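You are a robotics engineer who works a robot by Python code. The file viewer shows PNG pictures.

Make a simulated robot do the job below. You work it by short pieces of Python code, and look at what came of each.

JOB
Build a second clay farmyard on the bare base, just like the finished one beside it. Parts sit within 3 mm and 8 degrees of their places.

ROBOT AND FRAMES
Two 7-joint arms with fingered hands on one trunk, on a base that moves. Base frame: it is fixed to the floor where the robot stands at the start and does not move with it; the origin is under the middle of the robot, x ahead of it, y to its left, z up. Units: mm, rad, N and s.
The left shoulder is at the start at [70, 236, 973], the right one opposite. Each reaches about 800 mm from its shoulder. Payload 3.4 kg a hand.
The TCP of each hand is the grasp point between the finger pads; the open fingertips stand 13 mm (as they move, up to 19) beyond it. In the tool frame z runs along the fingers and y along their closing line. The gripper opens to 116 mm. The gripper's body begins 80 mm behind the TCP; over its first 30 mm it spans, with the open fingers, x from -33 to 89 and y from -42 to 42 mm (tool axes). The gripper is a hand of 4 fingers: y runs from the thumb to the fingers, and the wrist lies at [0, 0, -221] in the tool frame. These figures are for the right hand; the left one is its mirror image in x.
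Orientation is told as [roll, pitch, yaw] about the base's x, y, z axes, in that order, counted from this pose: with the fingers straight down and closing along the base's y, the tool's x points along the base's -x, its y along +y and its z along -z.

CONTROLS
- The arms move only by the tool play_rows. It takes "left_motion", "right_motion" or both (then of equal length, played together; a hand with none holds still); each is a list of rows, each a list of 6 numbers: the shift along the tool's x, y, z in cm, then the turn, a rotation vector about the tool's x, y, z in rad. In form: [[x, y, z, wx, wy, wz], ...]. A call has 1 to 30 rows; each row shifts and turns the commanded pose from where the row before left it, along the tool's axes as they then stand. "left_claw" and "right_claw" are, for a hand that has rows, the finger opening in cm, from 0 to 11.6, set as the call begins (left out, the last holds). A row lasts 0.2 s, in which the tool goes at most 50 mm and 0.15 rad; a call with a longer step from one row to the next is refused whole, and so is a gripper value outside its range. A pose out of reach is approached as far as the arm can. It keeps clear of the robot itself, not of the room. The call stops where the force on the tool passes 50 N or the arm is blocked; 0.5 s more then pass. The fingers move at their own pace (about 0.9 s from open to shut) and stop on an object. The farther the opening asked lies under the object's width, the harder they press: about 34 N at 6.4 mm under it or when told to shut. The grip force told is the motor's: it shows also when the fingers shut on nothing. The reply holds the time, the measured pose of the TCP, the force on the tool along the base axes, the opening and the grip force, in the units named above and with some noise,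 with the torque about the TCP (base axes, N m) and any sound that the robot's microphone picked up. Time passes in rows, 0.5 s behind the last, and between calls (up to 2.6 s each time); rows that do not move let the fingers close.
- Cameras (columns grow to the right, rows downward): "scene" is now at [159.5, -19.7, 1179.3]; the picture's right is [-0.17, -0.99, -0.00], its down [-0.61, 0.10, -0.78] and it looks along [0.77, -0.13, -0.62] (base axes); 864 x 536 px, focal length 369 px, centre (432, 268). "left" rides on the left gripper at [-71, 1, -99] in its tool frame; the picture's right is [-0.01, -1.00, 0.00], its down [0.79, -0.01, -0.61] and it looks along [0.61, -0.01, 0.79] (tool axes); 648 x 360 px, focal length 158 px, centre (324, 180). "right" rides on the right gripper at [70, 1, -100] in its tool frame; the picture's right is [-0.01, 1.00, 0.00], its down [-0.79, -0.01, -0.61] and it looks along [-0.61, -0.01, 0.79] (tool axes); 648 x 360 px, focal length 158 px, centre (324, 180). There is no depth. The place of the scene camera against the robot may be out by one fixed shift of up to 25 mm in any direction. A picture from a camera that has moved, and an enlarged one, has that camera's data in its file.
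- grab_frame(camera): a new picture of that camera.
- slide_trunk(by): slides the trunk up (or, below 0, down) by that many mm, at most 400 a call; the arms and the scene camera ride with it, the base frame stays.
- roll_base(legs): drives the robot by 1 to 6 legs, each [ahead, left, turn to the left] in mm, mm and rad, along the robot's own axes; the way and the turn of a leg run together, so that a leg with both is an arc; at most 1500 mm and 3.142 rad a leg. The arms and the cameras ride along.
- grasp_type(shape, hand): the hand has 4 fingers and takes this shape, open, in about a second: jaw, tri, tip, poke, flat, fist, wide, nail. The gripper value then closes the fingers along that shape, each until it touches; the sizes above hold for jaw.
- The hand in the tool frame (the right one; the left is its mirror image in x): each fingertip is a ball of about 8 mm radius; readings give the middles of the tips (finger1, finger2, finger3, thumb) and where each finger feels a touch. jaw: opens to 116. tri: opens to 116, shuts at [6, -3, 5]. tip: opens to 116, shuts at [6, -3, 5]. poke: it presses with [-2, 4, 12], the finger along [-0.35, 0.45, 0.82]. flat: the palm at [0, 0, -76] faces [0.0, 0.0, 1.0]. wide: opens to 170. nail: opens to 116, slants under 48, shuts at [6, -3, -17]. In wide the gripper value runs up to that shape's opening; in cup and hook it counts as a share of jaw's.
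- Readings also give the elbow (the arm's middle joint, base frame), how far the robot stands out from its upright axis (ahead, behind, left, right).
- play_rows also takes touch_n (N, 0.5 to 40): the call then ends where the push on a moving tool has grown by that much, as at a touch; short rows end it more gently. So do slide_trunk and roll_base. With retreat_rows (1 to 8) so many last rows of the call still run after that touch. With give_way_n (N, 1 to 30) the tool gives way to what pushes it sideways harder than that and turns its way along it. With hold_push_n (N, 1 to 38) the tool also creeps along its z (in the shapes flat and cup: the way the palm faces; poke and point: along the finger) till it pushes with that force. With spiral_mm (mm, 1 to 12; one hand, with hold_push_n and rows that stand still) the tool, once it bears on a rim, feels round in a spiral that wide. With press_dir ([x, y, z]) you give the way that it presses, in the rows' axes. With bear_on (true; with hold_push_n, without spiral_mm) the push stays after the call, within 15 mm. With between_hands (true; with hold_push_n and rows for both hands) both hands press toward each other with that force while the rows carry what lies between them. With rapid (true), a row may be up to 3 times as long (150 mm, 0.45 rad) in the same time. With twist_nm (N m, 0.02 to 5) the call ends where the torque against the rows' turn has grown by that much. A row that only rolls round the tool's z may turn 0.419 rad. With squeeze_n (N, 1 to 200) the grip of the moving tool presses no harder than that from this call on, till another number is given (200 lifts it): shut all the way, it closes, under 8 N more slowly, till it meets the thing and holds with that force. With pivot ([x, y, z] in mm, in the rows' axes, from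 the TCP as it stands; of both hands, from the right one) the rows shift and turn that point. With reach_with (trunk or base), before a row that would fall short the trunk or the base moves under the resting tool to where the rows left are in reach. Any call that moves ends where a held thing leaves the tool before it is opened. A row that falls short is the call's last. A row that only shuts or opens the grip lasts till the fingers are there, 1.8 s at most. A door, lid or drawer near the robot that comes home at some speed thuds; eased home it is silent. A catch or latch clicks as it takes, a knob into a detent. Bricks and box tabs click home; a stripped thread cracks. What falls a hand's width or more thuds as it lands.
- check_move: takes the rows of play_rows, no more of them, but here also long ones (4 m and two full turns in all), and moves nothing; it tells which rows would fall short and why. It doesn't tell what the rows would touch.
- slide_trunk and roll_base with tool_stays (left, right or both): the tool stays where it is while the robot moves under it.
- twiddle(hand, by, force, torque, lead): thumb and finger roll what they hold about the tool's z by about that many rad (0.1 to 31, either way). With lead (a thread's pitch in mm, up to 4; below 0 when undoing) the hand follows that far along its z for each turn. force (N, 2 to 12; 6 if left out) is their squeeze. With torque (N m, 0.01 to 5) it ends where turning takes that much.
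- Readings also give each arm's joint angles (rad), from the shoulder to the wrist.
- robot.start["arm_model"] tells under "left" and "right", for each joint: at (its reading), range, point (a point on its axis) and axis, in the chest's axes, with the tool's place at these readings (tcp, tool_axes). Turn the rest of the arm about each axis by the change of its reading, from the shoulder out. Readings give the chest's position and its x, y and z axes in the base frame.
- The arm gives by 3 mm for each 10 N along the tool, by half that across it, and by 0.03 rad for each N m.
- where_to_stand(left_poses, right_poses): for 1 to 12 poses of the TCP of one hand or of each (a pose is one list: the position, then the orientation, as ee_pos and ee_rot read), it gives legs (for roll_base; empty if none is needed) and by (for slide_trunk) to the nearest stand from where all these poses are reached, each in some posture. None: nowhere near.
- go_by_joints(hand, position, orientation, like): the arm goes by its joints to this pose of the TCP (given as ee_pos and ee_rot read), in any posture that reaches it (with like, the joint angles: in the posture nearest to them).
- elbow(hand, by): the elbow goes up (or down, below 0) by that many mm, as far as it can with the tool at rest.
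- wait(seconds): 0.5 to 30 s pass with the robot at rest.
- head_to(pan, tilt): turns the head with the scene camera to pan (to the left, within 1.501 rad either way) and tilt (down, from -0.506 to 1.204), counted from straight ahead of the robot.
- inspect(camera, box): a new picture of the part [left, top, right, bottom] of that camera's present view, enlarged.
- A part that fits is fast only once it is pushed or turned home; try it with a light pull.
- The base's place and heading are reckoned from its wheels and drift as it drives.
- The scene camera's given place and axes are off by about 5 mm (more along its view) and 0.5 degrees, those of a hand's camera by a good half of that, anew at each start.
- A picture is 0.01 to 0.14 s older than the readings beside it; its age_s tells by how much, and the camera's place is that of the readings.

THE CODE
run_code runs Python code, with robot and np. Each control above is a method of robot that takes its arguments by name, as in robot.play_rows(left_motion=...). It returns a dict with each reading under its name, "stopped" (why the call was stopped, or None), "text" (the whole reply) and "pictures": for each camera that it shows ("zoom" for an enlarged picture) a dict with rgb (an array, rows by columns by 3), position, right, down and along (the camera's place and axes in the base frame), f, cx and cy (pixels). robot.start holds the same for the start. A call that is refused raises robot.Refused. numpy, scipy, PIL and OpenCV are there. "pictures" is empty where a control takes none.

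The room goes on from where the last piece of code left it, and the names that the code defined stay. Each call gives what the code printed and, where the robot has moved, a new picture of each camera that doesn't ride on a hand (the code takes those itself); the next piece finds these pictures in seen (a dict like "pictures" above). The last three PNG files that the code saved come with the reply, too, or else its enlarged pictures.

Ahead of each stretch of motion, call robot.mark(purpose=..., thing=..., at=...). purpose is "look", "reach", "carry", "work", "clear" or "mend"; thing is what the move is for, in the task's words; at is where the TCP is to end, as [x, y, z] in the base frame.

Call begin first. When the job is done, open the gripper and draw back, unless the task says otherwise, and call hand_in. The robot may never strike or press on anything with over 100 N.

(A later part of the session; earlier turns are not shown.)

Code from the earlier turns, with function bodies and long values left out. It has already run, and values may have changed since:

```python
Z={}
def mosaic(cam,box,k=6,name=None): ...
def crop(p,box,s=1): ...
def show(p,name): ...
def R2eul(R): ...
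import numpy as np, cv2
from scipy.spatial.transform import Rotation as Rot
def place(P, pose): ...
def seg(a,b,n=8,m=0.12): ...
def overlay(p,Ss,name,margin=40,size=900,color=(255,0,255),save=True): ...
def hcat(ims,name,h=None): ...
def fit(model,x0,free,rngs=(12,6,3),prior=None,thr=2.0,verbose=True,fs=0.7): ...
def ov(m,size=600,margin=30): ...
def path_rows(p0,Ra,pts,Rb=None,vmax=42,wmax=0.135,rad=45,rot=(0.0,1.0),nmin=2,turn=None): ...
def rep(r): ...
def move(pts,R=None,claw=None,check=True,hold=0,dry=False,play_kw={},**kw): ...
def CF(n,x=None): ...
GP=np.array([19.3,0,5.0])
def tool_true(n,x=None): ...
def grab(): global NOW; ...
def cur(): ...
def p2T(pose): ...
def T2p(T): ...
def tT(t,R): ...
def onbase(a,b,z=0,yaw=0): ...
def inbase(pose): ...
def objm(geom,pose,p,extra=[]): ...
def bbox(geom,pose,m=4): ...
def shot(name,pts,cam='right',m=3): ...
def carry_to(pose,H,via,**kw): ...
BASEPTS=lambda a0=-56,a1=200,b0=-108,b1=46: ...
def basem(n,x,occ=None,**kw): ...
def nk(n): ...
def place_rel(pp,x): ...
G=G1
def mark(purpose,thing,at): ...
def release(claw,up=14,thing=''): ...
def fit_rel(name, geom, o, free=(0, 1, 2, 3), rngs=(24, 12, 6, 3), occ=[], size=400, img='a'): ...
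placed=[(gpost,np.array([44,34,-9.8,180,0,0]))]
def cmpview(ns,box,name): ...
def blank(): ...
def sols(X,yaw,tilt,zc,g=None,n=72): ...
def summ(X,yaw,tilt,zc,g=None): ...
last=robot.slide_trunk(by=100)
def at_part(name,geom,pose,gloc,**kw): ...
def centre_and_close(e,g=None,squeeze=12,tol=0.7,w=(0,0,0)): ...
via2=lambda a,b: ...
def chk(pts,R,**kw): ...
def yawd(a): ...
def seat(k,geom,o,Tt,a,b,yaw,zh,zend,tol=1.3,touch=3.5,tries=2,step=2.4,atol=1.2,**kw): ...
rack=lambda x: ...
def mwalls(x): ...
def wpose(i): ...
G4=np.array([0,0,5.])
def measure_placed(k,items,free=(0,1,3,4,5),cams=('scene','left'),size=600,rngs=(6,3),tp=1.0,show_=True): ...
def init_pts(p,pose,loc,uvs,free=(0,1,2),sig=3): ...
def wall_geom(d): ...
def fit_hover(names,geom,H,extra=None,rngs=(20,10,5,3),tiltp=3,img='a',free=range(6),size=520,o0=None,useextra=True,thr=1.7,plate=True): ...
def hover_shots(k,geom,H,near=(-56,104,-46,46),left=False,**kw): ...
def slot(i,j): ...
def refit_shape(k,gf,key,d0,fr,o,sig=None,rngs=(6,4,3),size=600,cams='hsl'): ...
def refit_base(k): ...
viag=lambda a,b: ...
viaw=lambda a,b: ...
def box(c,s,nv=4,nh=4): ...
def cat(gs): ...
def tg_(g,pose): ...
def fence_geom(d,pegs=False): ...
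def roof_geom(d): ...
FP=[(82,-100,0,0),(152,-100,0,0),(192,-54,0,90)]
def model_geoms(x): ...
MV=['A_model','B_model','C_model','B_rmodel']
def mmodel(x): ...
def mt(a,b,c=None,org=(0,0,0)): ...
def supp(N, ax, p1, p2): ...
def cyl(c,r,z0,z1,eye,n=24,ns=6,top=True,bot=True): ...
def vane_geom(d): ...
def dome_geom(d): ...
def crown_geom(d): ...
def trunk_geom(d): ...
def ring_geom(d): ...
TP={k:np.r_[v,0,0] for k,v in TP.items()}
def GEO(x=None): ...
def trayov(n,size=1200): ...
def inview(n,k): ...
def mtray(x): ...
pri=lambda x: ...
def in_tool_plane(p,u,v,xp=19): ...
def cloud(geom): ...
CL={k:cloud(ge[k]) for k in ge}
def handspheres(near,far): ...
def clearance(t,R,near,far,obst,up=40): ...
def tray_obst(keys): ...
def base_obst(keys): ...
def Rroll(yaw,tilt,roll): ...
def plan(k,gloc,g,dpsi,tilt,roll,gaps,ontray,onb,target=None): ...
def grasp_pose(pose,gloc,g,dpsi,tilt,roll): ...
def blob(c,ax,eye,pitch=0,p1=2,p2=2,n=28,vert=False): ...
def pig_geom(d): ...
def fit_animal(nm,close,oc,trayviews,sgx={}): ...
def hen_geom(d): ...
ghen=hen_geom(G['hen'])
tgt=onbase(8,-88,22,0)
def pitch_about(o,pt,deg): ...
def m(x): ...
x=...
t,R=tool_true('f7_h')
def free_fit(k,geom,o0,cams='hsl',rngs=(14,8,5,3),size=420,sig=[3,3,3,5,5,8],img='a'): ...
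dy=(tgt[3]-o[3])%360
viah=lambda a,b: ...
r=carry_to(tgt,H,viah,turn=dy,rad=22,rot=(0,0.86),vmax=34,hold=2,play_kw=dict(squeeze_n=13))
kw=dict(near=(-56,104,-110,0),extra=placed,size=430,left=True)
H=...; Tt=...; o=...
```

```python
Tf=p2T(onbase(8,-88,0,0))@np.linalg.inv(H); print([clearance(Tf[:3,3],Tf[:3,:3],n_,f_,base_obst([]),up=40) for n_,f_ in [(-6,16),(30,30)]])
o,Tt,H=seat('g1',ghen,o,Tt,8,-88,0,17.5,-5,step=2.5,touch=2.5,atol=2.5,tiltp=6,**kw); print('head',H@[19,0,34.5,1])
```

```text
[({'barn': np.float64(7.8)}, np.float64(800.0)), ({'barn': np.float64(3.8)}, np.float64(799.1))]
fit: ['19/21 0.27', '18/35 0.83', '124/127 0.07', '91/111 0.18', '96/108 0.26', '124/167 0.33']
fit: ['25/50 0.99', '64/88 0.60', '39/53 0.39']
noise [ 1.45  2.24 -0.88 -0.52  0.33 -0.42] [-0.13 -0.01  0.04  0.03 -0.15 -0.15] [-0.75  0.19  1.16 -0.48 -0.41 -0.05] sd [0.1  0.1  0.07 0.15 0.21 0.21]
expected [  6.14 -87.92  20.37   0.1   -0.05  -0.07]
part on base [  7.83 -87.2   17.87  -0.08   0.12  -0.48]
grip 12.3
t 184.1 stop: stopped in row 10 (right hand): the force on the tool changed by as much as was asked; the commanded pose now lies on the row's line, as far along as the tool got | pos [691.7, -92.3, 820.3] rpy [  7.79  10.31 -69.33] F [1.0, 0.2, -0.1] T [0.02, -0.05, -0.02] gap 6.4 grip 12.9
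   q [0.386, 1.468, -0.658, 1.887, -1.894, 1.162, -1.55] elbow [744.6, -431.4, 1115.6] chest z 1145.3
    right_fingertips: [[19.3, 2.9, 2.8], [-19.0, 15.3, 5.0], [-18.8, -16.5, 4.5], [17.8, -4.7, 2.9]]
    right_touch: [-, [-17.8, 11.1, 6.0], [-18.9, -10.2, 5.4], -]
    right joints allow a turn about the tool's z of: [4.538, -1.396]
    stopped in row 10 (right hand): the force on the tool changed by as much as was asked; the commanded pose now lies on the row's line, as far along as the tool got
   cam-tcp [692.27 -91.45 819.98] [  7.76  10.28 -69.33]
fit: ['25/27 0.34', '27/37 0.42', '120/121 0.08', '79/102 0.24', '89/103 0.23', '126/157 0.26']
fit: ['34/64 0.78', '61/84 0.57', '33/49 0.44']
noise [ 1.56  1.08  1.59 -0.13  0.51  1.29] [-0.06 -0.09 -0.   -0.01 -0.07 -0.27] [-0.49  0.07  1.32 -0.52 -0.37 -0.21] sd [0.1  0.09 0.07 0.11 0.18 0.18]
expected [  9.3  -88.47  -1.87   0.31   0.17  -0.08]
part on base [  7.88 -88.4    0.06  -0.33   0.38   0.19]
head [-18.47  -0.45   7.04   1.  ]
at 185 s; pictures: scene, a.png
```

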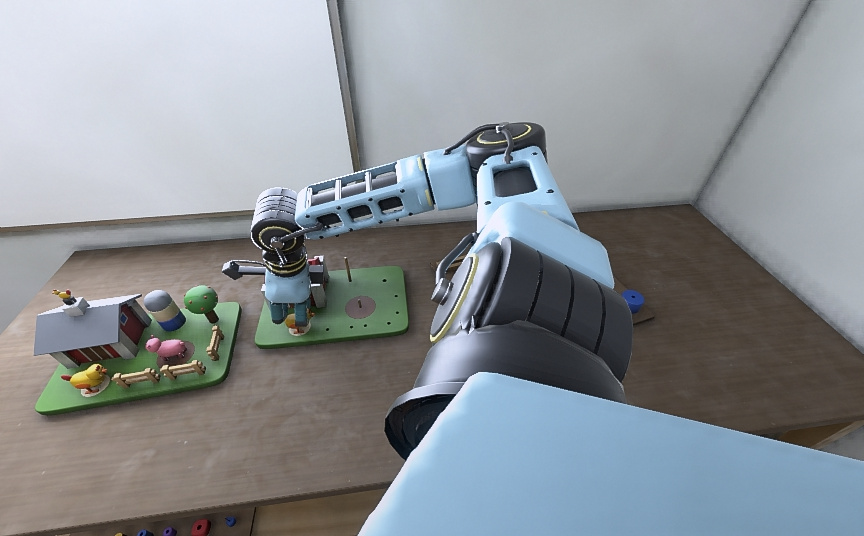

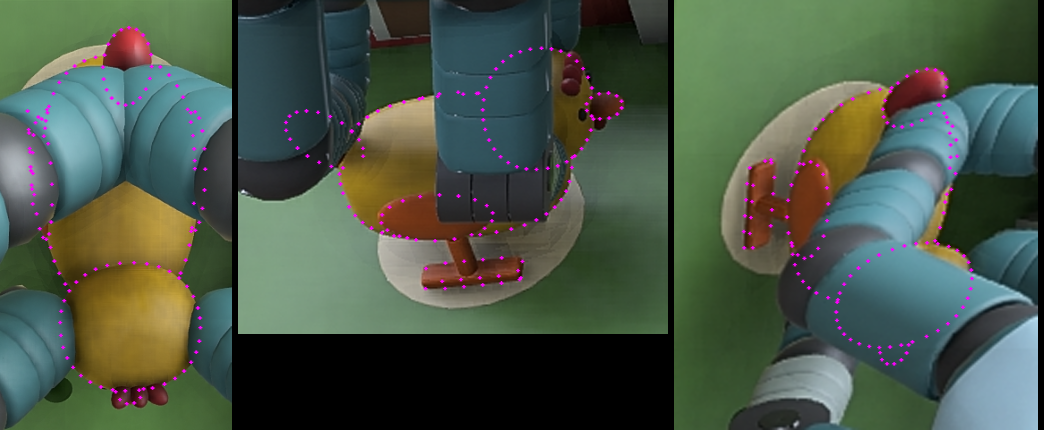

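```python
release(31,thing='hen'); rep(last); placed.append((ghen,np.array([7.9,-88.3,0,-0.3,0,0]))); ge=GEO()
rest=['trunk','vane','roof','dome','beige','crown','pig','blue']
for k,others,done,dp in [('f0',['f1'],['hen'],180),('f1',['f2'],['hen','f0'],180),('f2',[],['hen','f0','f1'],180)]: plan(k,[0,0,23.5],G4,dp,0,0,[(24,24),(4,4)],rest+others,done)
t,R=cur(); glf=[0,0,23.5]
for k in ['f0','f1','f2']:
    tg,Rg=grasp_pose(TP[k],glf,G4,180,0,0); dy=(TP[k][3]+180)-(np.degrees(R2eul(R)[2])%360)
    pts=[t+[0,0,42]+place([0,-6,0],[0,0,0,G['bp'][3]]),tg+[0,0,42],tg]; print(k,dy,chk(pts,Rg,rad=[22,24],rot=(0.12,0.85),turn=dy))
```

```text
t 186.0 stop: None | pos [691.5, -92.4, 820.2] rpy [  7.79  10.37 -69.33] F [-0.3, 0.5, 0.5] T [-0.01, 0.0, 0.02] gap 30.3 grip 0.1
   q [0.386, 1.468, -0.658, 1.887, -1.892, 1.162, -1.552] elbow [744.6, -431.4, 1115.6] chest z 1145.3
    right_mean force: [0.81, -0.1, 0.16]
    right_fingertips: [[18.5, 23.0, 5.7], [-18.8, 24.0, 4.6], [-18.4, -24.3, 5.3], [18.1, -23.8, 4.3]]
    right joints allow a turn about the tool's z of: [4.538, -1.396]
f0 tray psi 122 [({}, np.float64(26.6)), ({}, np.float64(26.6))]
f0 base psi 109 [({'barn': np.float64(5.6)}, np.float64(15.2)), ({'hen': np.float64(11.5), 'barn': np.float64(7.6)}, np.float64(15.2))]
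f1 tray psi 122 [({}, np.float64(26.6)), ({}, np.float64(26.6))]
f1 base psi 109 [({}, np.float64(15.2)), ({}, np.float64(15.2))]
f2 tray psi 122 [({'crown': np.float64(5.5)}, np.float64(26.1)), ({}, np.float64(26.1))]
f2 base psi 199 [({}, np.float64(15.2)), ({}, np.float64(15.2))]
f0 -168.50869524562327 (30, 'every row is in reach')
f1 -168.63960121407274 (30, 'every row is in reach')
f2 -168.56416098711114 (31, 'every row is in reach')
at 186 s; pictures: scene
```

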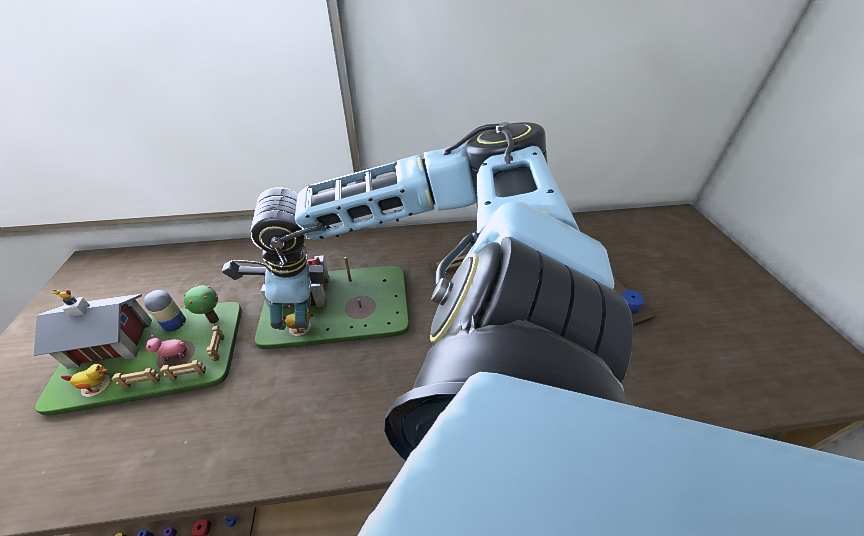

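```python
ge=GEO(); CL['pig']=cloud(ge['pig']); CL['hen']=cloud(ghen)
print('pig first'); plan('f0',[0,0,23.5],G4,180,0,0,[(22,22),(4,4)],[],['hen','pig']); plan('f1',[0,0,23.5],G4,180,0,0,[(22,22),(4,4)],[],['hen','pig'])
r2=['trunk','vane','roof','dome','beige','crown','blue']
plan('pig',[0,0,21],GP,0,10,0,[(36,36),(22,-6)],r2+['f2'],['hen'])
print('pig after')
for dp,tl in [(0,10),(0,25),(180,10)]: plan('pig',[0,0,21],GP,dp,tl,0,[(36,36),(22,-6)],r2,['hen','f0','f1','f2'])
plan('pig',[0,0,20],G4,0,0,0,[(36,36),(12,12)],r2,['hen','f0','f1','f2'])
plan('pig',[0,0,21],GP,0,10,-8,[(36,36),(22,-6)],r2,['hen','f0','f1','f2']); plan('pig',[0,0,21],GP,0,10,8,[(36,36),(22,-6)],r2,['hen','f0','f1','f2'])
```

```text
pig first
f0 tray psi 122 [({}, np.float64(26.6)), ({}, np.float64(26.6))]
f0 base psi 109 [({'pig': np.float64(-6.3), 'barn': np.float64(5.8)}, np.float64(15.2)), ({'pig': np.float64(-1.4), 'barn': np.float64(7.6)}, np.float64(15.2))]
f1 tray psi 122 [({}, np.float64(26.6)), ({}, np.float64(26.6))]
f1 base psi 109 [({'pig': np.float64(5.5)}, np.float64(15.2)), ({'pig': np.float64(11.5)}, np.float64(15.2))]
pig tray psi -148 [({'blue': np.float64(-3.9), 'f2': np.float64(11.2)}, np.float64(12.8)), ({'blue': np.float64(1.4)}, np.float64(12.8))]
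pig base psi 109 [({}, np.float64(12.7)), ({}, np.float64(12.7))]
pig after
pig tray psi -148 [({'blue': np.float64(-3.9)}, np.float64(12.8)), ({'blue': np.float64(1.4)}, np.float64(12.8))]
pig base psi 109 [({'f0': np.float64(8.2), 'f1': np.float64(2.6)}, np.float64(12.7)), ({'f1': np.float64(7.5)}, np.float64(12.7))]
pig tray psi -148 [({'crown': np.float64(10.3), 'blue': np.float64(-3.6)}, np.float64(12.8)), ({'crown': np.float64(11.4), 'blue': np.float64(1.5)}, np.float64(12.8))]
pig base psi 109 [({'f0': np.float64(9.9), 'f1': np.float64(1.5)}, np.float64(12.8)), ({'f1': np.float64(6.3)}, np.float64(12.8))]
pig tray psi 32 [({'crown': np.float64(-7.6), 'blue': np.float64(-4.0)}, np.float64(12.8)), ({'crown': np.float64(6.7), 'blue': np.float64(1.1)}, np.float64(12.8))]
pig base psi 289 [({'f0': np.float64(5.5), 'f1': np.float64(4.8)}, np.float64(12.7)), ({'f0': np.float64(9.4), 'f1': np.float64(9.5)}, np.float64(12.7))]
pig tray psi -148 [({'crown': np.float64(1.4), 'blue': np.float64(-0.5)}, np.float64(11.7)), ({'crown': np.float64(6.5), 'blue': np.float64(6.8)}, np.float64(11.7))]
pig base psi 109 [({'f0': np.float64(1.7), 'f1': np.float64(2.7), 'pin': np.float64(11.9)}, np.float64(11.7)), ({'f0': np.float64(10.0), 'f1': np.float64(10.6)}, np.float64(11.7))]
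pig tray psi -148 [({'blue': np.float64(-7.2)}, np.float64(9.2)), ({'blue': np.float64(-2.7)}, np.float64(10.1))]
pig base psi 109 [({'f0': np.float64(4.5), 'f1': np.float64(-1.6)}, np.float64(9.1)), ({'f0': np.float64(9.0), 'f1': np.float64(2.7)}, np.float64(10.1))]
pig tray psi -148 [({'blue': np.float64(-1.2)}, np.float64(9.2)), ({'blue': np.float64(4.5)}, np.float64(10.1))]
pig base psi 109 [({'f0': np.float64(11.2), 'f1': np.float64(7.1), 'pin': np.float64(6.4)}, np.float64(9.1)), ({'f1': np.float64(11.6)}, np.float64(10.1))]
at 186 s; pictures: none, as the robot has not moved
```

```python
k='f0'; tg,Rg=grasp_pose(TP[k],glf,G4,180,0,0); dy=(TP[k][3]+180)-(np.degrees(R2eul(R)[2])%360)
pts=[t+[0,0,44]+place([0,-6,0],[0,0,0,G['bp'][3]]),tg+[0,0,42],tg]; mark('reach','fence',tg)
rows,poses=path_rows(t,R,pts,Rg,rad=[22,24],rot=(0.12,0.88),turn=dy,wmax=0.145); print(len(rows),[clearance(p_,R_,31,31,base_obst(['hen']),up=0)[0] for p_,R_ in poses[:7]])
r=move(pts,Rg,rad=[22,24],rot=(0.12,0.88),turn=dy,wmax=0.145,hold=1)
gfen=ge['f0']; shot('h1_h',bbox(gfen,TP[k],14)); p=CF('h1_h'); overlay(p,objm(gfen,TP[k],p)[1],'a',margin=120,size=800); pass
```

```text
28 [{'hen': np.float64(3.8), 'barn': np.float64(11.1)}, {}, {}, {}, {}, {}, {}]
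t 192.8 stop: None | pos [728.2, -462.4, 810.0] rpy [ -0.06  -0.23 122.33] F [0.2, 0.1, -0.6] T [0.01, -0.01, 0.04] gap 31.0 grip 0.0
   q [-0.956, 0.091, 1.21, 2.335, -2.206, 1.792, 0.269] elbow [505.8, -668.8, 982.4] chest z 1144.7
    right_fingertips: [[19.1, 24.0, 5.6], [-18.8, 24.0, 4.6], [-18.4, -24.3, 5.3], [18.1, -23.8, 4.3]]
    right joints allow a turn about the tool's z of: [2.967, -3.316]
   cam-tcp [ 728.63 -459.81  809.62] [ -0.14  -0.18 122.16]
at 193 s; pictures: scene, a.png
```

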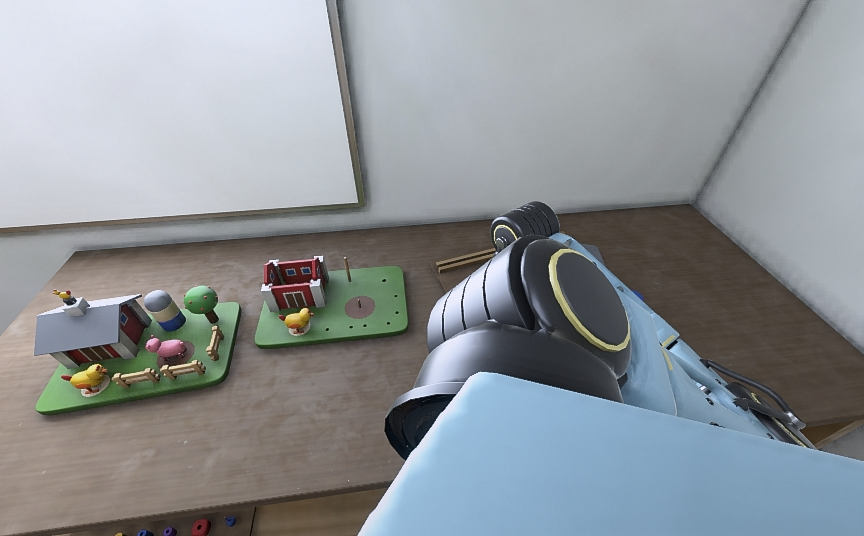

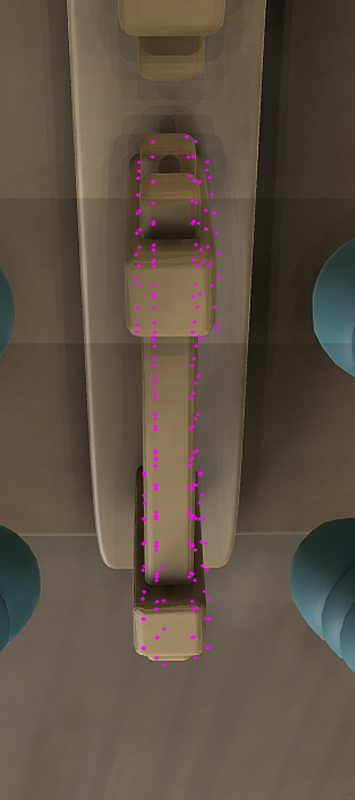

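```python
def rbox(c,s,r,eye,n=(4,4,4)):
    c=np.array(c,float); h=np.array(s,float)/2; S=[]
    for ax in range(3):
        i,j=(ax+1)%3,(ax+2)%3; d=np.eye(3)[ax]
        for si in(-1,1):
            for sj in(-1,1):
                m=c.copy(); m[i]+=si*(h[i]-r); m[j]+=sj*(h[j]-r); o=np.cross(d,np.array(eye)-m); o/=np.linalg.norm(o)
                if o[i]*si+o[j]*sj<0: o=-o
                if o[i]*si<-0.08 or o[j]*sj<-0.08: o=o*-0.3
                S.append(seg(m+o*r-d*(h[ax]-r),m+o*r+d*(h[ax]-r),n[ax],0.06 if n[ax]>4 else 0.15))
    k=h-0.38*r; return np.concatenate(S),box((c[0],c[1],c[2]-k[2]),2*k,nv=1,nh=1)[1]
def fence_geom(d,pegs=False):
    w,t,h,L,rt,rh,z1,z2,r=d[:9]
    def g(e):
        gs=[rbox((s*22,0,h/2),(w,t,h),r,e,(3,3,8)) for s in(-1,1)]+[rbox((0,0,z),(L,rt,rh),r,e,(16,3,2)) for z in(z1,z2)]
        if pegs: gs+=[cyl((s*22,0),d[9],-d[10],0,e,ns=4,top=False,bot=False) for s in(-1,1)]
        return cat(gs)
    return g
def m(x):
    g=fence_geom(x['fen']); out=[]
    for n in MV+['B_lall']:
        oms=[objm(g,T2p(p2T(G['mp'])@p2T(q)),CF(n)) for q in FP]; out.append((CF(n),np.concatenate([o_[1] for o_ in oms]),lambda oms=oms:sum([o_[2]() for o_ in oms],[])))
    return out+[objm(g,x['o'],CF('h1_h'))]
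x=fit(m,dict(fen=np.array([9,9,32,62,6,7.4,11.3,24.3,1.3]),o=TP['f0']),dict(fen=None,o=[0,1,2,3]),rngs=(10,6,3),thr=1.5); print(x); M=m(x); hcat([ov(M[0],700),ov(M[-1],600)],'a')
```

```text
fit: ['253/324 0.50', '278/307 0.24', '234/303 0.55', '235/275 0.14', '250/295 0.32', '111/171 0.62']
{'fen': array([ 9.11,  8.94, 31.92, 61.95,  6.1 ,  7.36, 11.35, 24.35,  1.59]), 'o': array([ 729.39, -461.9 ,  781.71,  -57.99,    0.  ,    0.  ]), '_sd': array([0.06, 0.04, 0.04, 0.06, 0.04, 0.08, 0.03, 0.02, 0.07, 0.05, 0.08, 0.19, 0.04])}
at 193 s; pictures: a.png
```

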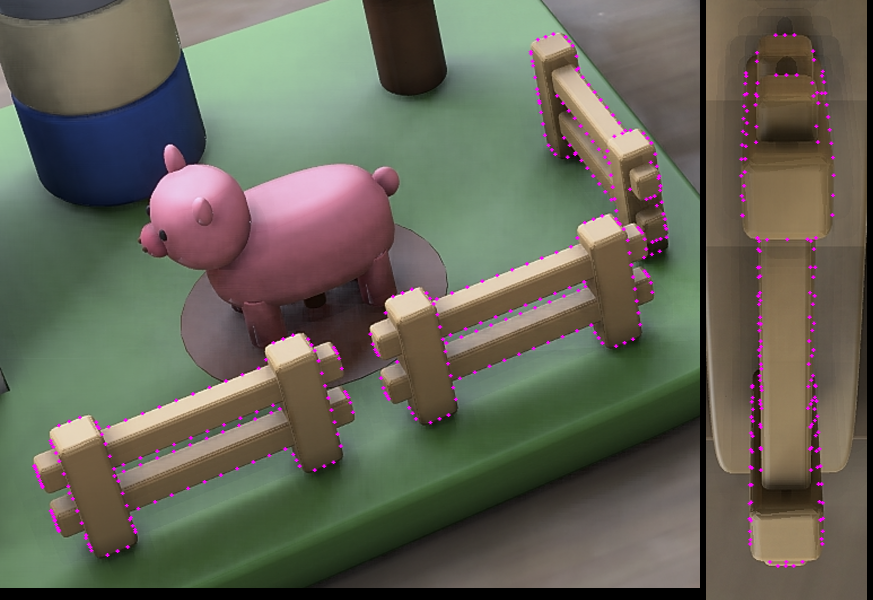

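```python
G['fen']=np.r_[x['fen'],2.8,6]; gfen=fence_geom(G['fen']); gfenp=fence_geom(G['fen'],True)
oL=fit_rel('h1_h',gfen,x['o'],free=(0,1,2,3,4),rngs=(6,3),img=None); t,R=tool_true('h1_h'); e=R.T@(place(glf,oL)-t); print(e); H=np.linalg.inv(tT(t,R))@p2T(oL)
H[:3,3]-=e-G4; centre_and_close(e,g=G4,squeeze=12)
tgt=onbase(82,-100,17,0); mark('carry','fence',(p2T(onbase(82,-100,0,0))@np.linalg.inv(H))[:3,3])
viaf=lambda a,b:[a+[0,0,36],[b[0],b[1],a[2]+36]]
r=carry_to(tgt,H,viaf,rad=[18,24],rot=(0.15,0.85),vmax=34,hold=2)
kw=dict(near=(50,200,-110,-20),extra=placed,size=450,left=True)
if not r['stopped']: o,Tt,H=hover_shots('h2',gfen,H,rngs=(16,10,6,3),**kw)
```

```text
fit: ['111/162 0.48']
moved by [ 0.13  0.08 -0.   -0.01  0.38  0.  ] sd [0.05 0.07 0.16 0.04 0.1 ]
[2.19 0.48 4.41]
t 195.3 stop: None | pos [727.6, -463.9, 809.9] rpy [ -0.06  -0.23 122.33] F [-0.2, 0.3, -0.4] T [0.02, -0.01, -0.01] gap 5.7 grip 12.0
   q [-0.962, 0.086, 1.216, 2.334, -2.201, 1.791, 0.26] elbow [505.1, -668.4, 978.7] chest z 1144.7
    right_mean force: [0.09, 0.04, 0.18]
    right_fingertips: [[19.5, 10.0, 3.9], [-19.4, 8.9, 3.8], [-18.4, -9.0, 4.7], [17.5, -9.3, 4.3]]
    right_touch: [[18.7, 5.3, 3.5], [-18.4, 4.2, 4.2], [-19.7, -4.4, 3.7], [17.8, -3.6, 3.8]]
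    right joints allow a turn about the tool's z of: [2.967, -3.316]
   cam-tcp [ 730.71 -462.53  808.89] [ -0.09  -0.24 122.25]
t 198.7 stop: None | pos [705.4, -163.8, 820.8] rpy [ -0.11  -0.17 109.09] F [0.0, 0.2, 0.0] T [0.02, 0.01, 0.0] gap 5.7 grip 11.9
   q [-0.347, 1.232, 0.243, 1.908, -1.913, 1.562, 1.41] elbow [728.5, -472.4, 1054.3] chest z 1145.8
    right_mean force: [0.08, 0.35, -0.6]
    right_fingertips: [[19.5, 10.0, 3.9], [-19.4, 8.9, 3.8], [-18.4, -9.0, 4.7], [17.5, -9.3, 4.3]]
    right_touch: [[18.6, 5.9, 3.8], [-18.3, 3.8, 4.3], [-19.9, -4.2, 4.2], [18.2, -4.5, 4.0]]
    right joints allow a turn about the tool's z of: [1.92, -4.363]
   cam-tcp [ 707.21 -163.77  819.85] [  0.03  -0.04 109.06]
fit: ['41/55 0.51', '37/65 0.94', '106/108 0.08', '186/241 0.37', '98/106 0.21', '297/372 0.33']
fit: ['71/108 0.56', '31/42 0.30', '20/22 0.21']
noise [-0.42  0.79  0.56 -0.07 -0.04 -0.16] [ 0.21  0.02  0.34  0.15 -0.51  0.18] [-0.23  0.11  1.05 -0.74 -0.69 -0.52] sd [0.04 0.08 0.09 0.06 0.12 0.14]
expected [  80.57 -100.55   16.82   -0.31    0.21   -0.14]
part on base [  79.24 -100.91   18.11   -0.09    0.8     0.35]
at 199 s; pictures: scene, a.png
```

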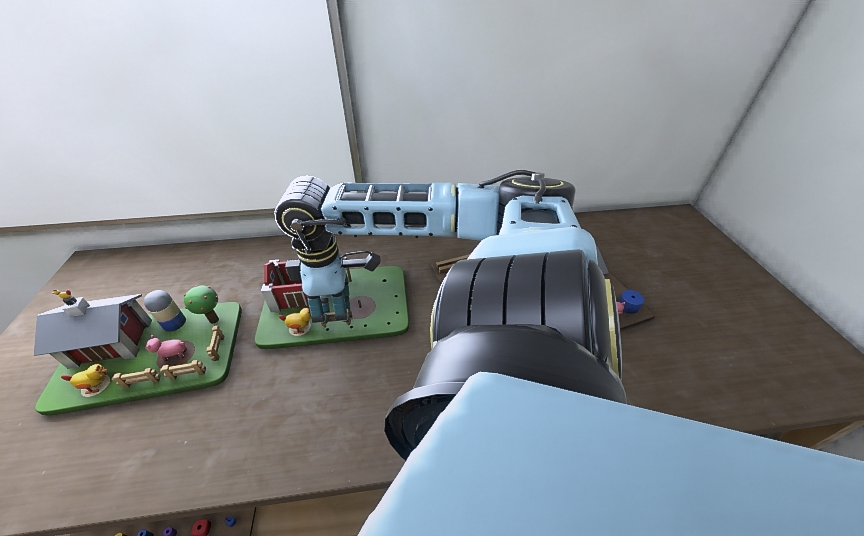

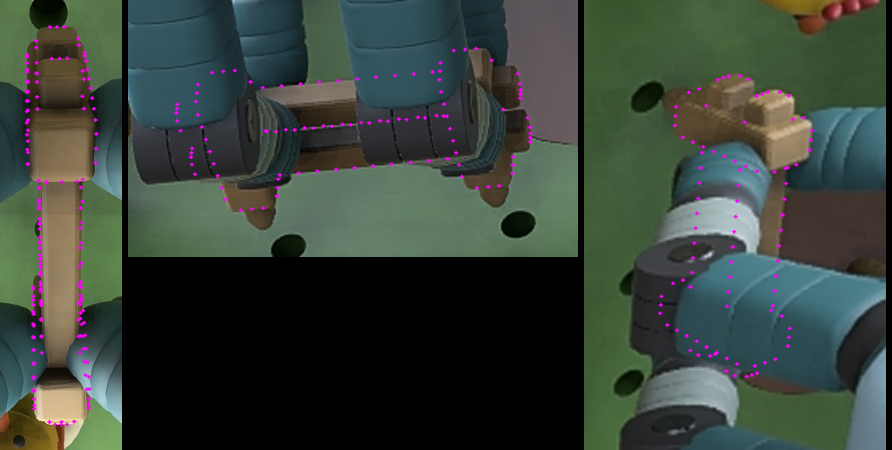

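```python
o,Tt,H=seat('h3',gfen,o,Tt,82,-100,0,12.5,-5,step=2.5,touch=4,**kw)
```

```text
fit: ['37/51 0.62', '39/85 1.10', '102/106 0.09', '185/255 0.40', '99/105 0.21', '295/372 0.33']
fit: ['61/110 0.61', '32/43 0.29', '20/22 0.17']
noise [ 1.47  0.22 -0.55  0.18 -0.69  0.03] [ 0.08  0.06  0.25  0.2  -0.32  0.12] [-0.24  0.2   1.08 -0.7  -0.68 -0.48] sd [0.05 0.08 0.09 0.06 0.13 0.15]
expected [ 82.   -99.24  12.83  -0.07  -0.13  -0.18]
part on base [ 81.9  -99.21  12.7    0.03  -0.08  -0.1 ]
grip 11.7
t 201.6 stop: stopped in row 8 (right hand): the force on the tool changed by as much as was asked; the commanded pose now lies on the row's line, as far along as the tool got | pos [707.2, -167.3, 802.8] rpy [  0.69   0.46 109.09] F [0.7, 1.1, 0.5] T [0.03, 0.0, -0.02] gap 5.9 grip 12.1
   q [-0.335, 1.223, 0.19, 1.874, -1.922, 1.525, 1.393] elbow [728.0, -467.6, 1054.1] chest z 1145.8
    right_fingertips: [[19.5, 10.0, 3.9], [-19.4, 8.9, 3.8], [-18.4, -9.0, 4.7], [17.5, -9.3, 4.3]]
    right_touch: [[19.2, 5.0, 4.2], [-19.1, 3.8, 3.9], [-19.7, -3.6, 3.6], [18.4, -4.1, 3.7]]
    right joints allow a turn about the tool's z of: [1.92, -4.363]
    stopped in row 8 (right hand): the force on the tool changed by as much as was asked; the commanded pose now lies on the row's line, as far along as the tool got
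   cam-tcp [ 709.31 -166.46  803.23] [  0.85   0.38 109.14]
fit: ['36/49 0.55', '35/58 0.76', '81/88 0.08', '191/253 0.40', '80/99 0.23', '299/372 0.34']
fit: ['67/105 0.34', '37/42 0.26', '18/21 0.21']
noise [ 0.12 -0.16  1.66  0.14 -0.59  0.33] [-0.   -0.09  0.47  0.01 -0.39  0.06] [-0.06  0.05  1.25 -0.79 -0.77 -0.61] sd [0.04 0.07 0.08 0.06 0.12 0.14]
expected [  82.68 -100.67   -0.1     0.04    0.04   -0.  ]
part on base [  82.6  -100.34    0.19    0.05    0.69    0.1 ]
at 202 s; pictures: scene, a.png
```

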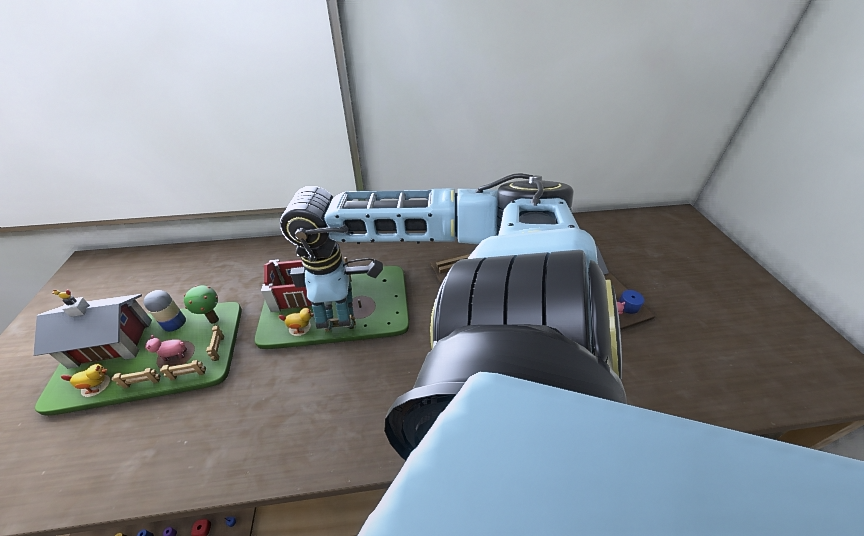

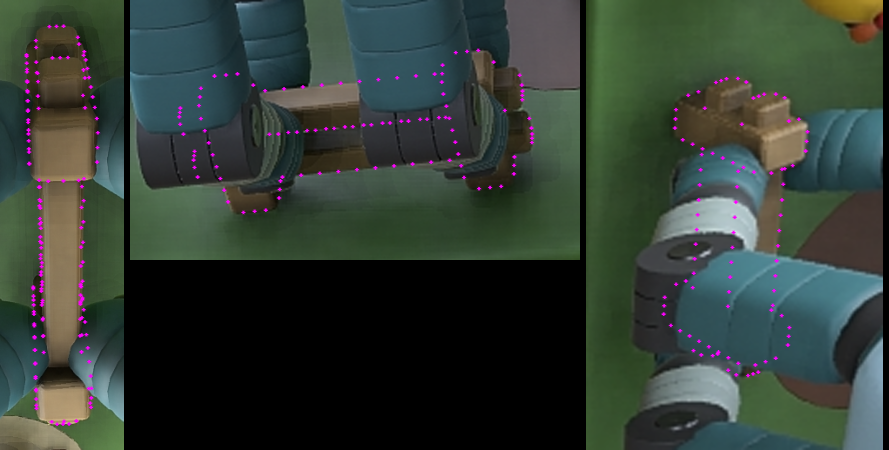

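```python
release(24,thing='fence'); placed.append((gfen,np.array([82.4,-100.2,0,0,0,0])))
def goto_part(k,tg,Rg,thing,up=42,down=42,claw=None,dy=None,ob=None,gap=24,**kw):
    t,R=cur(); pts=[t+[0,0,up],tg+[0,0,down],tg]; kk=dict(rad=[20,22],rot=(0.12,0.85),turn=dy,wmax=0.145); kk.update(kw)
    rows,poses=path_rows(t,R,pts,Rg,**kk)
    if ob:
        worst={}
        for p_,R_ in poses:
            for n_,v in clearance(p_,R_,gap,gap,ob,up=0)[0].items(): worst[n_]=min(v,worst.get(n_,99))
        print('least room',{k_:float(v) for k_,v in worst.items()}); assert all(v>1 for v in worst.values())
    mark('reach',thing,tg); return move(pts,Rg,claw=claw,hold=2,**kk)
def obs(tr,bs): 
    o={'t_'+k:v for k,v in tray_obst(tr).items()}; o.update(base_obst(bs)); return o
tg,Rg=grasp_pose(TP['f1'],glf,G4,180,0,0)
r=goto_part('f1',tg,Rg,'fence',up=40,down=36,ob=obs(rest+['f1','f2'],['hen','f0']))
e,H,oL=at_part('i1_h',gfen,TP['f1'],glf,free=(0,1,2,3,4),rngs=(20,10,6,3),size=500)
```

```text
least room {'f0': 7.3, 'barn': 11.2, 't_f1': 7.7}
t 205.8 stop: None | pos [766.4, -522.8, 807.9] rpy [  0.29  -0.06 122.15] F [-0.4, -0.5, 0.1] T [0.0, 0.03, -0.02] gap 26.4 grip 0.0
   q [-1.005, 0.077, 1.342, 2.155, -2.136, 1.742, 0.054] elbow [501.4, -678.0, 994.1] chest z 1144.0
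    right_mean force: [0.22, 0.17, -0.57]
    right_fingertips: [[18.4, 19.9, 4.2], [-19.2, 19.3, 4.8], [-19.2, -20.6, 4.8], [18.0, -19.8, 3.9]]
    right joints allow a turn about the tool's z of: [3.142, -3.142]
   cam-tcp [ 767.35 -522.32  805.68] [  0.2   -0.07 122.04]
fit: ['99/165 0.66']
moved by [ 1.9   0.31 -1.85  0.    0.27  0.  ] sd [0.06 0.08 0.18 0.04 0.11]
grasp point in tool [ 1.06 -0.73  2.75]
at 206 s; pictures: scene, a.png
```

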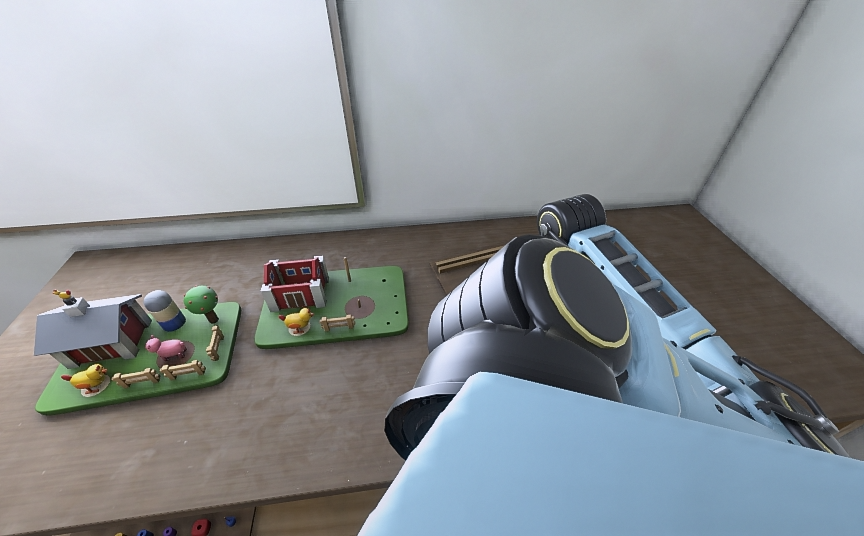

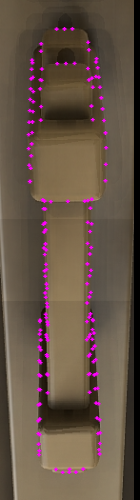

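```python
gq=np.array([0,0,3.5]); H[:3,3]-=e-gq; centre_and_close(e,g=gq,squeeze=12)
tgt=onbase(152.5,-100,17,0); mark('carry','fence',(p2T(onbase(152,-100,0,0))@np.linalg.inv(H))[:3,3])
r=carry_to(tgt,H,viaf,rad=[18,24],rot=(0.15,0.85),vmax=34,hold=2)
assert not r['stopped']
kw=dict(near=(90,200,-110,-20),extra=placed[-1:],size=450,left=True)
o,Tt,H=hover_shots('i2',gfen,H,rngs=(16,10,6,3),img='b',**kw)
e=inbase(o); assert np.abs(e[:3]-[152,-100,17]).max()<5
o,Tt,H=seat('i3',gfen,o,Tt,152,-100,0,12.5,-5,step=2.5,touch=4,**kw)
```

```text
t 208.1 stop: None | pos [767.5, -524.7, 808.4] rpy [  0.29   0.06 122.15] F [-0.3, 0.3, -0.3] T [0.0, -0.01, 0.02] gap 8.2 grip 12.7
   q [-1.007, 0.079, 1.346, 2.152, -2.135, 1.742, 0.051] elbow [506.0, -681.2, 992.4] chest z 1144.0
    right_mean force: [0.0, 0.18, -0.06]
    right_fingertips: [[18.7, 10.1, 3.6], [-18.9, 10.2, 3.4], [-18.7, -9.9, 2.6], [18.0, -10.1, 4.3]]
    right_touch: [[19.8, 4.8, 3.6], [-19.8, 4.3, 3.5], [-19.0, -5.5, 3.3], [17.5, -3.7, 3.9]]
    right joints allow a turn about the tool's z of: [3.142, -3.142]
   cam-tcp [ 768.36 -523.17  807.37] [  0.17   0.02 121.97]
t 211.5 stop: None | pos [732.5, -232.5, 820.5] rpy [  0.46  -0.23 109.38] F [-0.5, -0.5, -0.3] T [-0.02, 0.0, 0.02] gap 6.4 grip 8.4
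   q [-0.705, 0.984, 0.686, 2.032, -2.002, 1.663, 1.225] elbow [704.7, -535.1, 1029.2] chest z 1144.6
    right_mean force: [-0.31, 0.16, -0.25]
    right_fingertips: [[18.7, 10.1, 3.6], [-18.9, 10.2, 3.4], [-19.0, -10.1, 4.0], [18.0, -10.1, 4.3]]
    right_touch: [[19.1, 5.2, 3.7], [-20.8, 4.5, 3.9], [-20.1, -5.1, 5.0], [18.0, -4.1, 4.2]]
    right joints allow a turn about the tool's z of: [1.92, -4.189]
   cam-tcp [ 732.45 -232.2   820.24] [  0.46  -0.36 109.38]
fit: ['25/31 0.52', '37/46 0.30', '83/99 0.15', '95/104 0.33', '101/124 0.23', '83/91 0.28']
fit: ['73/135 0.80', '57/64 0.34', '25/34 0.24']
noise [-0.81  0.61  1.36 -0.25 -0.53  1.46] [-0.3  -0.27 -0.69 -0.14  0.3   0.39] [-0.42  0.2   1.09 -0.26 -0.74 -0.19] sd [0.04 0.07 0.07 0.05 0.11 0.14]
expected [152.94 -98.93  17.99   0.06  -0.02   0.31]
part on base [151.76 -99.07  18.54  -0.9   -0.81   0.66]
fit: ['20/35 0.73', '27/50 0.84', '78/89 0.16', '97/104 0.33', '94/129 0.27', '86/92 0.24']
fit: ['69/132 0.91', '48/60 0.20', '23/31 0.32']
noise [ 0.25 -0.21 -0.1  -0.11 -0.24  1.23] [-0.26 -0.29 -0.64 -0.17  0.27  0.37] [-0.39  0.39  1.24 -0.17 -0.71 -0.2 ] sd [0.04 0.07 0.08 0.05 0.12 0.14]
expected [ 152.49 -101.28   12.55   -0.29   -0.15   -0.02]
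part on base [ 152.38 -101.27   12.65   -0.36   -0.06    0.22]
grip 8.3
t 214.5 stop: stopped in row 8 (right hand): the force on the tool changed by as much as was asked; the commanded pose now lies on the row's line, as far along as the tool got | pos [730.3, -232.0, 802.5] rpy [ -0.69   0.57 110.58] F [-0.2, -1.0, -0.2] T [0.01, 0.02, 0.02] gap 7.1 grip 10.3
   q [-0.707, 0.995, 0.62, 2.018, -2.046, 1.609, 1.225] elbow [704.0, -536.3, 1026.3] chest z 1144.6
    right_fingertips: [[18.7, 10.1, 3.6], [-18.9, 8.8, 4.1], [-19.0, -10.1, 4.0], [18.6, -9.0, 3.3]]
    right_touch: [[19.2, 4.8, 4.2], [-19.6, 4.8, 4.5], [-20.3, -4.8, 4.9], [19.0, -4.5, 4.1]]
    right joints allow a turn about the tool's z of: [2.094, -4.189]
    stopped in row 8 (right hand): the force on the tool changed by as much as was asked; the commanded pose now lies on the row's line, as far along as the tool got
   cam-tcp [ 732.21 -228.87  801.7 ] [ -0.69   0.51 110.46]
fit: ['22/35 0.75', '22/35 0.66', '66/84 0.23', '94/104 0.29', '76/101 0.21', '85/92 0.29']
fit: ['78/132 0.79', '44/55 0.36', '23/26 0.28']
noise [ 0.66 -1.4   0.8   0.06 -0.3   0.1 ] [-0.41 -0.24 -0.16 -0.16  0.31  0.32] [-0.22  0.07  1.43 -0.27 -0.67 -0.22] sd [0.05 0.07 0.08 0.05 0.12 0.15]
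expected [150.81 -99.14  -0.72   0.19   0.48   0.04]
part on base [151.27 -99.43  -0.1   -0.03   0.13  -0.22]
at 214 s; pictures: scene, b.png, a.png
```

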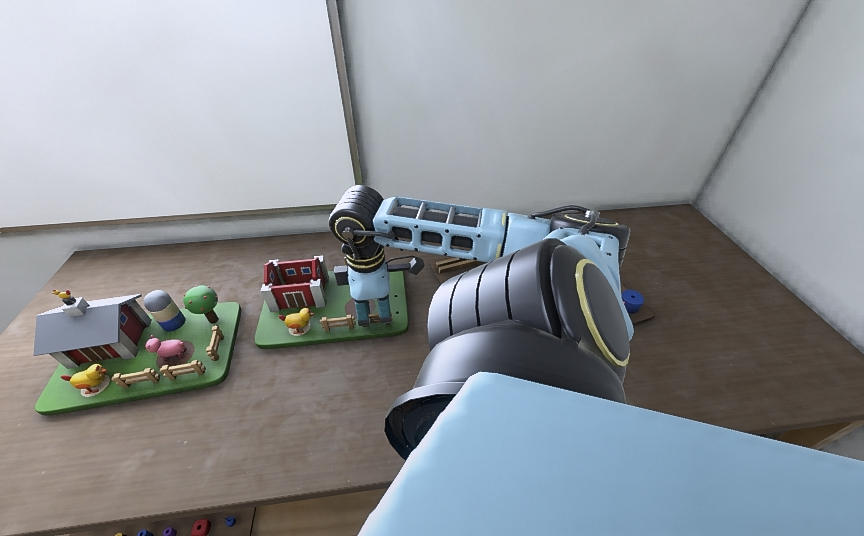

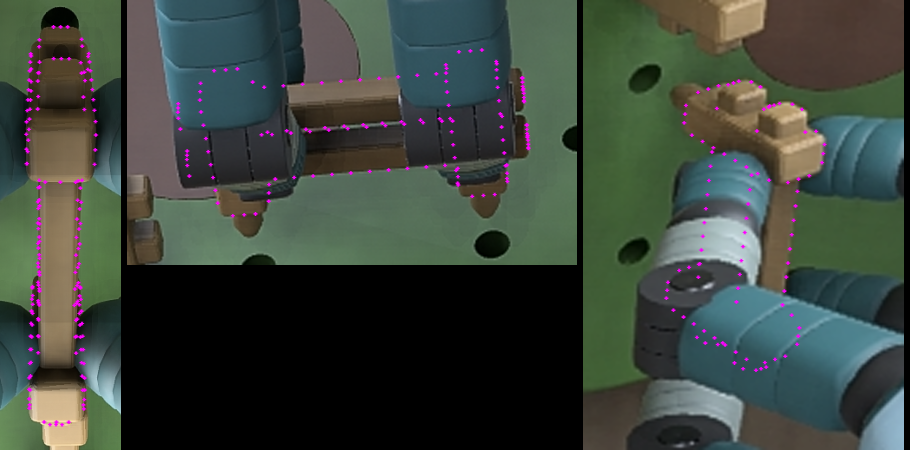

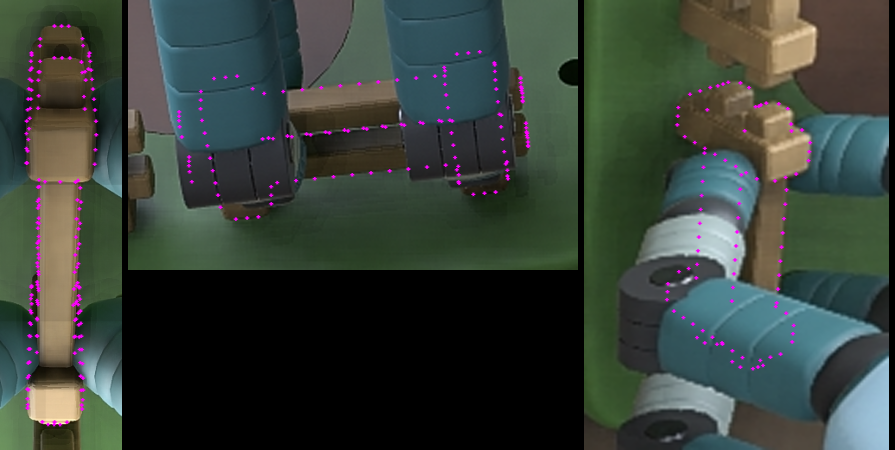

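```python
release(21,thing='fence'); placed.append((gfen,np.array([151.5,-99.6,0,0,0,0])))
TP['f2'][:3]+=[1,0.2,0]
tg,Rg=grasp_pose(TP['f2'],glf,G4,180,0,0)
r=goto_part('f2',tg,Rg,'fence',up=44,down=44,gap=21,ob=obs(rest+['f2'],['hen','f0','f1']))
e,H,oL=at_part('j1_h',gfen,TP['f2'],glf,free=(0,1,2,3,4),rngs=(20,10,6,3),size=500)
mosaic('right',[0,0,310,190],name='j1_tray'); show(crop(Z['j1_tray'],[0,0,3000,3000],0.45),'b')
```

```text
least room {'f1': 4.5, 't_crown': 5.7, 't_f2': 6.2}
t 218.6 stop: None | pos [805.4, -588.4, 811.6] rpy [  0.23   0.11 121.98] F [-0.5, -1.1, -0.1] T [0.01, -0.04, -0.01] gap 19.7 grip 0.1
   q [-1.0, 0.117, 1.475, 1.923, -2.115, 1.74, -0.175] elbow [516.0, -678.5, 997.8] chest z 1143.9
    right_mean force: [0.26, -0.52, 0.1]
    right_fingertips: [[19.0, 18.3, 4.2], [-19.3, 17.8, 4.4], [-19.4, -19.4, 5.1], [18.7, -18.1, 6.0]]
    right joints allow a turn about the tool's z of: [3.316, -2.793]
   cam-tcp [ 806.86 -586.3   810.06] [  0.08   0.11 122.08]
fit: ['102/175 0.57']
moved by [ 0.07 -0.    0.23  0.02  0.16  0.  ] sd [0.06 0.09 0.2  0.04 0.1 ]
grasp point in tool [-2.45 -0.64  5.5 ]
at 219 s; pictures: scene, a.png, b.png
```

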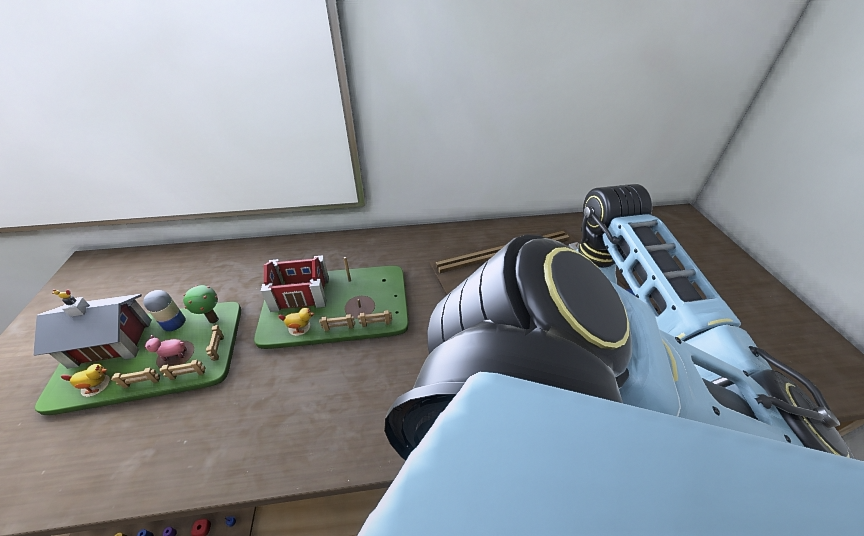

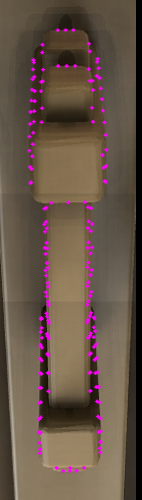

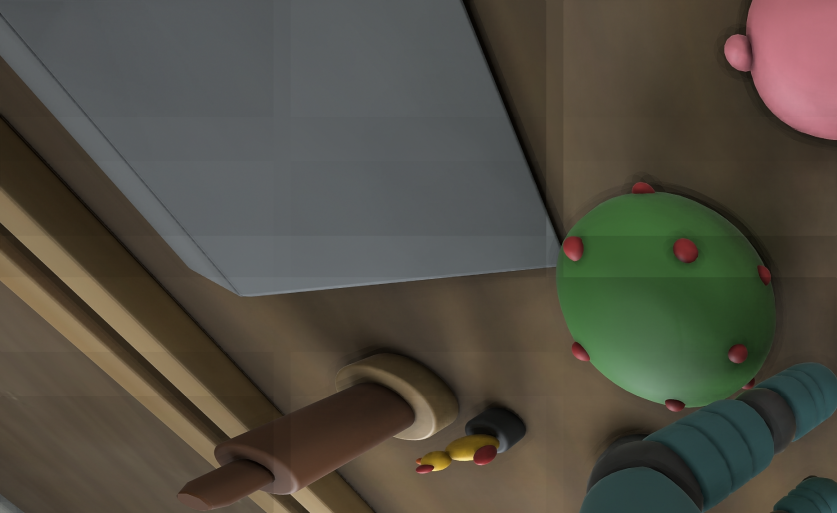

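```python
gq=np.array([0,0,4.5]); H[:3,3]-=e-gq; centre_and_close(e,g=gq,squeeze=12)
tgt=onbase(192,-54,17,90); mark('carry','fence',(p2T(onbase(192,-54,0,90))@np.linalg.inv(H))[:3,3])
viaf=lambda a,b:[a+[0,0,44],[b[0],b[1],a[2]+44]]
r=carry_to(tgt,H,viaf,rad=[20,26],rot=(0.15,0.85),vmax=34,hold=2)
assert not r['stopped']
kw=dict(near=(90,200,-110,20),extra=placed[-2:],size=450,left=True)
o,Tt,H=hover_shots('j2',gfen,H,rngs=(16,10,6,3),img='b',**kw)
e=inbase(o); assert np.abs(e[:3]-[192,-54,17]).max()<5
o,Tt,H=seat('j3',gfen,o,Tt,192,-54,90,12.5,-5,step=2.5,touch=4,**kw)
```

```text
t 220.8 stop: None | pos [804.5, -585.7, 806.8] rpy [  0.11   0.11 121.98] F [1.4, -0.3, -0.5] T [-0.01, -0.01, -0.01] gap 2.8 grip 11.7
   q [-0.998, 0.113, 1.466, 1.93, -2.122, 1.737, -0.168] elbow [513.6, -678.4, 996.3] chest z 1144.0
    right_mean force: [0.24, 0.03, 0.29]
    right_fingertips: [[20.0, 12.2, 5.2], [-19.5, 8.6, 4.3], [-19.2, -8.6, 3.2], [19.4, -7.8, 4.5]]
    right_touch: [[18.7, 7.1, 4.1], [-17.8, 4.4, 3.8], [-19.4, -4.1, 4.9], [18.5, -2.4, 4.9]]
    right joints allow a turn about the tool's z of: [3.316, -2.793]
   cam-tcp [ 807.12 -585.03  806.93] [  0.19   0.13 122.08]
t 224.5 stop: None | pos [784.7, -253.0, 823.1] rpy [   0.46    0.11 -160.83] F [0.9, -0.3, -0.4] T [0.0, 0.0, 0.0] gap 3.4 grip 12.2
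   q [-0.834, 1.002, 0.833, 1.909, -1.957, 1.618, -0.497] elbow [707.5, -549.0, 1042.6] chest z 1144.1
    right_mean force: [-0.15, 0.9, -0.85]
    right_fingertips: [[19.0, 10.6, 3.7], [-19.5, 8.6, 4.3], [-19.2, -8.6, 3.2], [19.4, -7.8, 4.5]]
    right_touch: [[18.8, 5.9, 3.4], [-18.0, 3.9, 4.2], [-18.9, -4.5, 4.5], [17.8, -2.9, 5.0]]
    right joints allow a turn about the tool's z of: [3.665, -2.443]
   cam-tcp [ 785.11 -251.78  820.95] [   0.35    0.2  -160.77]
fit: ['14/30 1.10', '53/80 0.70', '67/82 0.13', '204/234 0.32', '86/114 0.31', '164/183 0.25']
fit: ['49/95 0.96', '63/94 0.52', '22/34 0.58']
noise [ 2.    0.92  0.26 -0.19 -0.83  2.  ] [ 0.03 -0.33 -0.97 -0.15  0.15  0.36] [-0.66  0.6   0.76 -0.05 -0.85  0.03] sd [0.09 0.05 0.08 0.07 0.13 0.16]
expected [192.24 -57.37  18.76  89.93  -0.15  -0.08]
part on base [192.66 -57.22  21.21  88.29   1.42   0.32]
fit: ['11/25 1.37', '57/91 0.62', '65/78 0.16', '201/234 0.34', '87/111 0.30', '166/182 0.23']
fit: ['58/88 0.55', '67/92 0.39', '18/34 0.97']
noise [ 2.43  0.29  0.74 -0.13 -0.4   0.92] [ 0.03 -0.32 -0.96 -0.13  0.03  0.23] [-0.51  0.47  0.84 -0.22 -0.82 -0.19] sd [0.08 0.05 0.08 0.07 0.12 0.15]
expected [191.3  -54.13  12.54  89.99   0.14   0.12]
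part on base [191.25 -54.23  12.41  89.8    0.21   0.2 ]
grip 11.8
t 227.6 stop: stopped in row 8 (right hand): the force on the tool changed by as much as was asked; the commanded pose now lies on the row's line, as far along as the tool got | pos [785.5, -250.9, 801.6] rpy [   1.83    0.63 -158.71] F [0.6, 0.9, 0.3] T [-0.01, 0.01, 0.0] gap 3.5 grip 12.2
   q [-0.829, 1.033, 0.752, 1.871, -1.979, 1.557, -0.517] elbow [708.3, -542.4, 1044.1] chest z 1144.1
    right_fingertips: [[19.0, 10.6, 3.7], [-19.5, 8.6, 4.3], [-19.2, -8.6, 3.2], [19.4, -7.8, 4.5]]
    right_touch: [[19.7, 5.9, 3.6], [-17.5, 4.4, 3.6], [-18.9, -4.6, 4.0], [18.1, -2.6, 4.5]]
    right joints allow a turn about the tool's z of: [3.84, -2.443]
    stopped in row 8 (right hand): the force on the tool changed by as much as was asked; the commanded pose now lies on the row's line, as far along as the tool got
   cam-tcp [ 787.22 -249.08  800.71] [   1.89    0.67 -158.67]
fit: ['12/24 0.94', '43/71 0.65', '56/79 0.23', '193/234 0.39', '71/93 0.27', '174/185 0.20']
fit: ['59/87 0.50', '68/91 0.38', '15/23 0.54']
noise [ 2.5   0.1   0.75 -0.38 -0.8   0.91] [ 0.08 -0.31 -1.05 -0.19  0.09  0.23] [-0.34  0.25  1.19 -0.21 -0.9  -0.15] sd [0.08 0.05 0.08 0.07 0.12 0.15]
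expected [191.95 -53.76   0.07  90.24   0.01  -0.1 ]
part on base [191.97 -53.91   0.09  90.29  -0.     0.03]
at 228 s; pictures: scene, b.png, a.png
```

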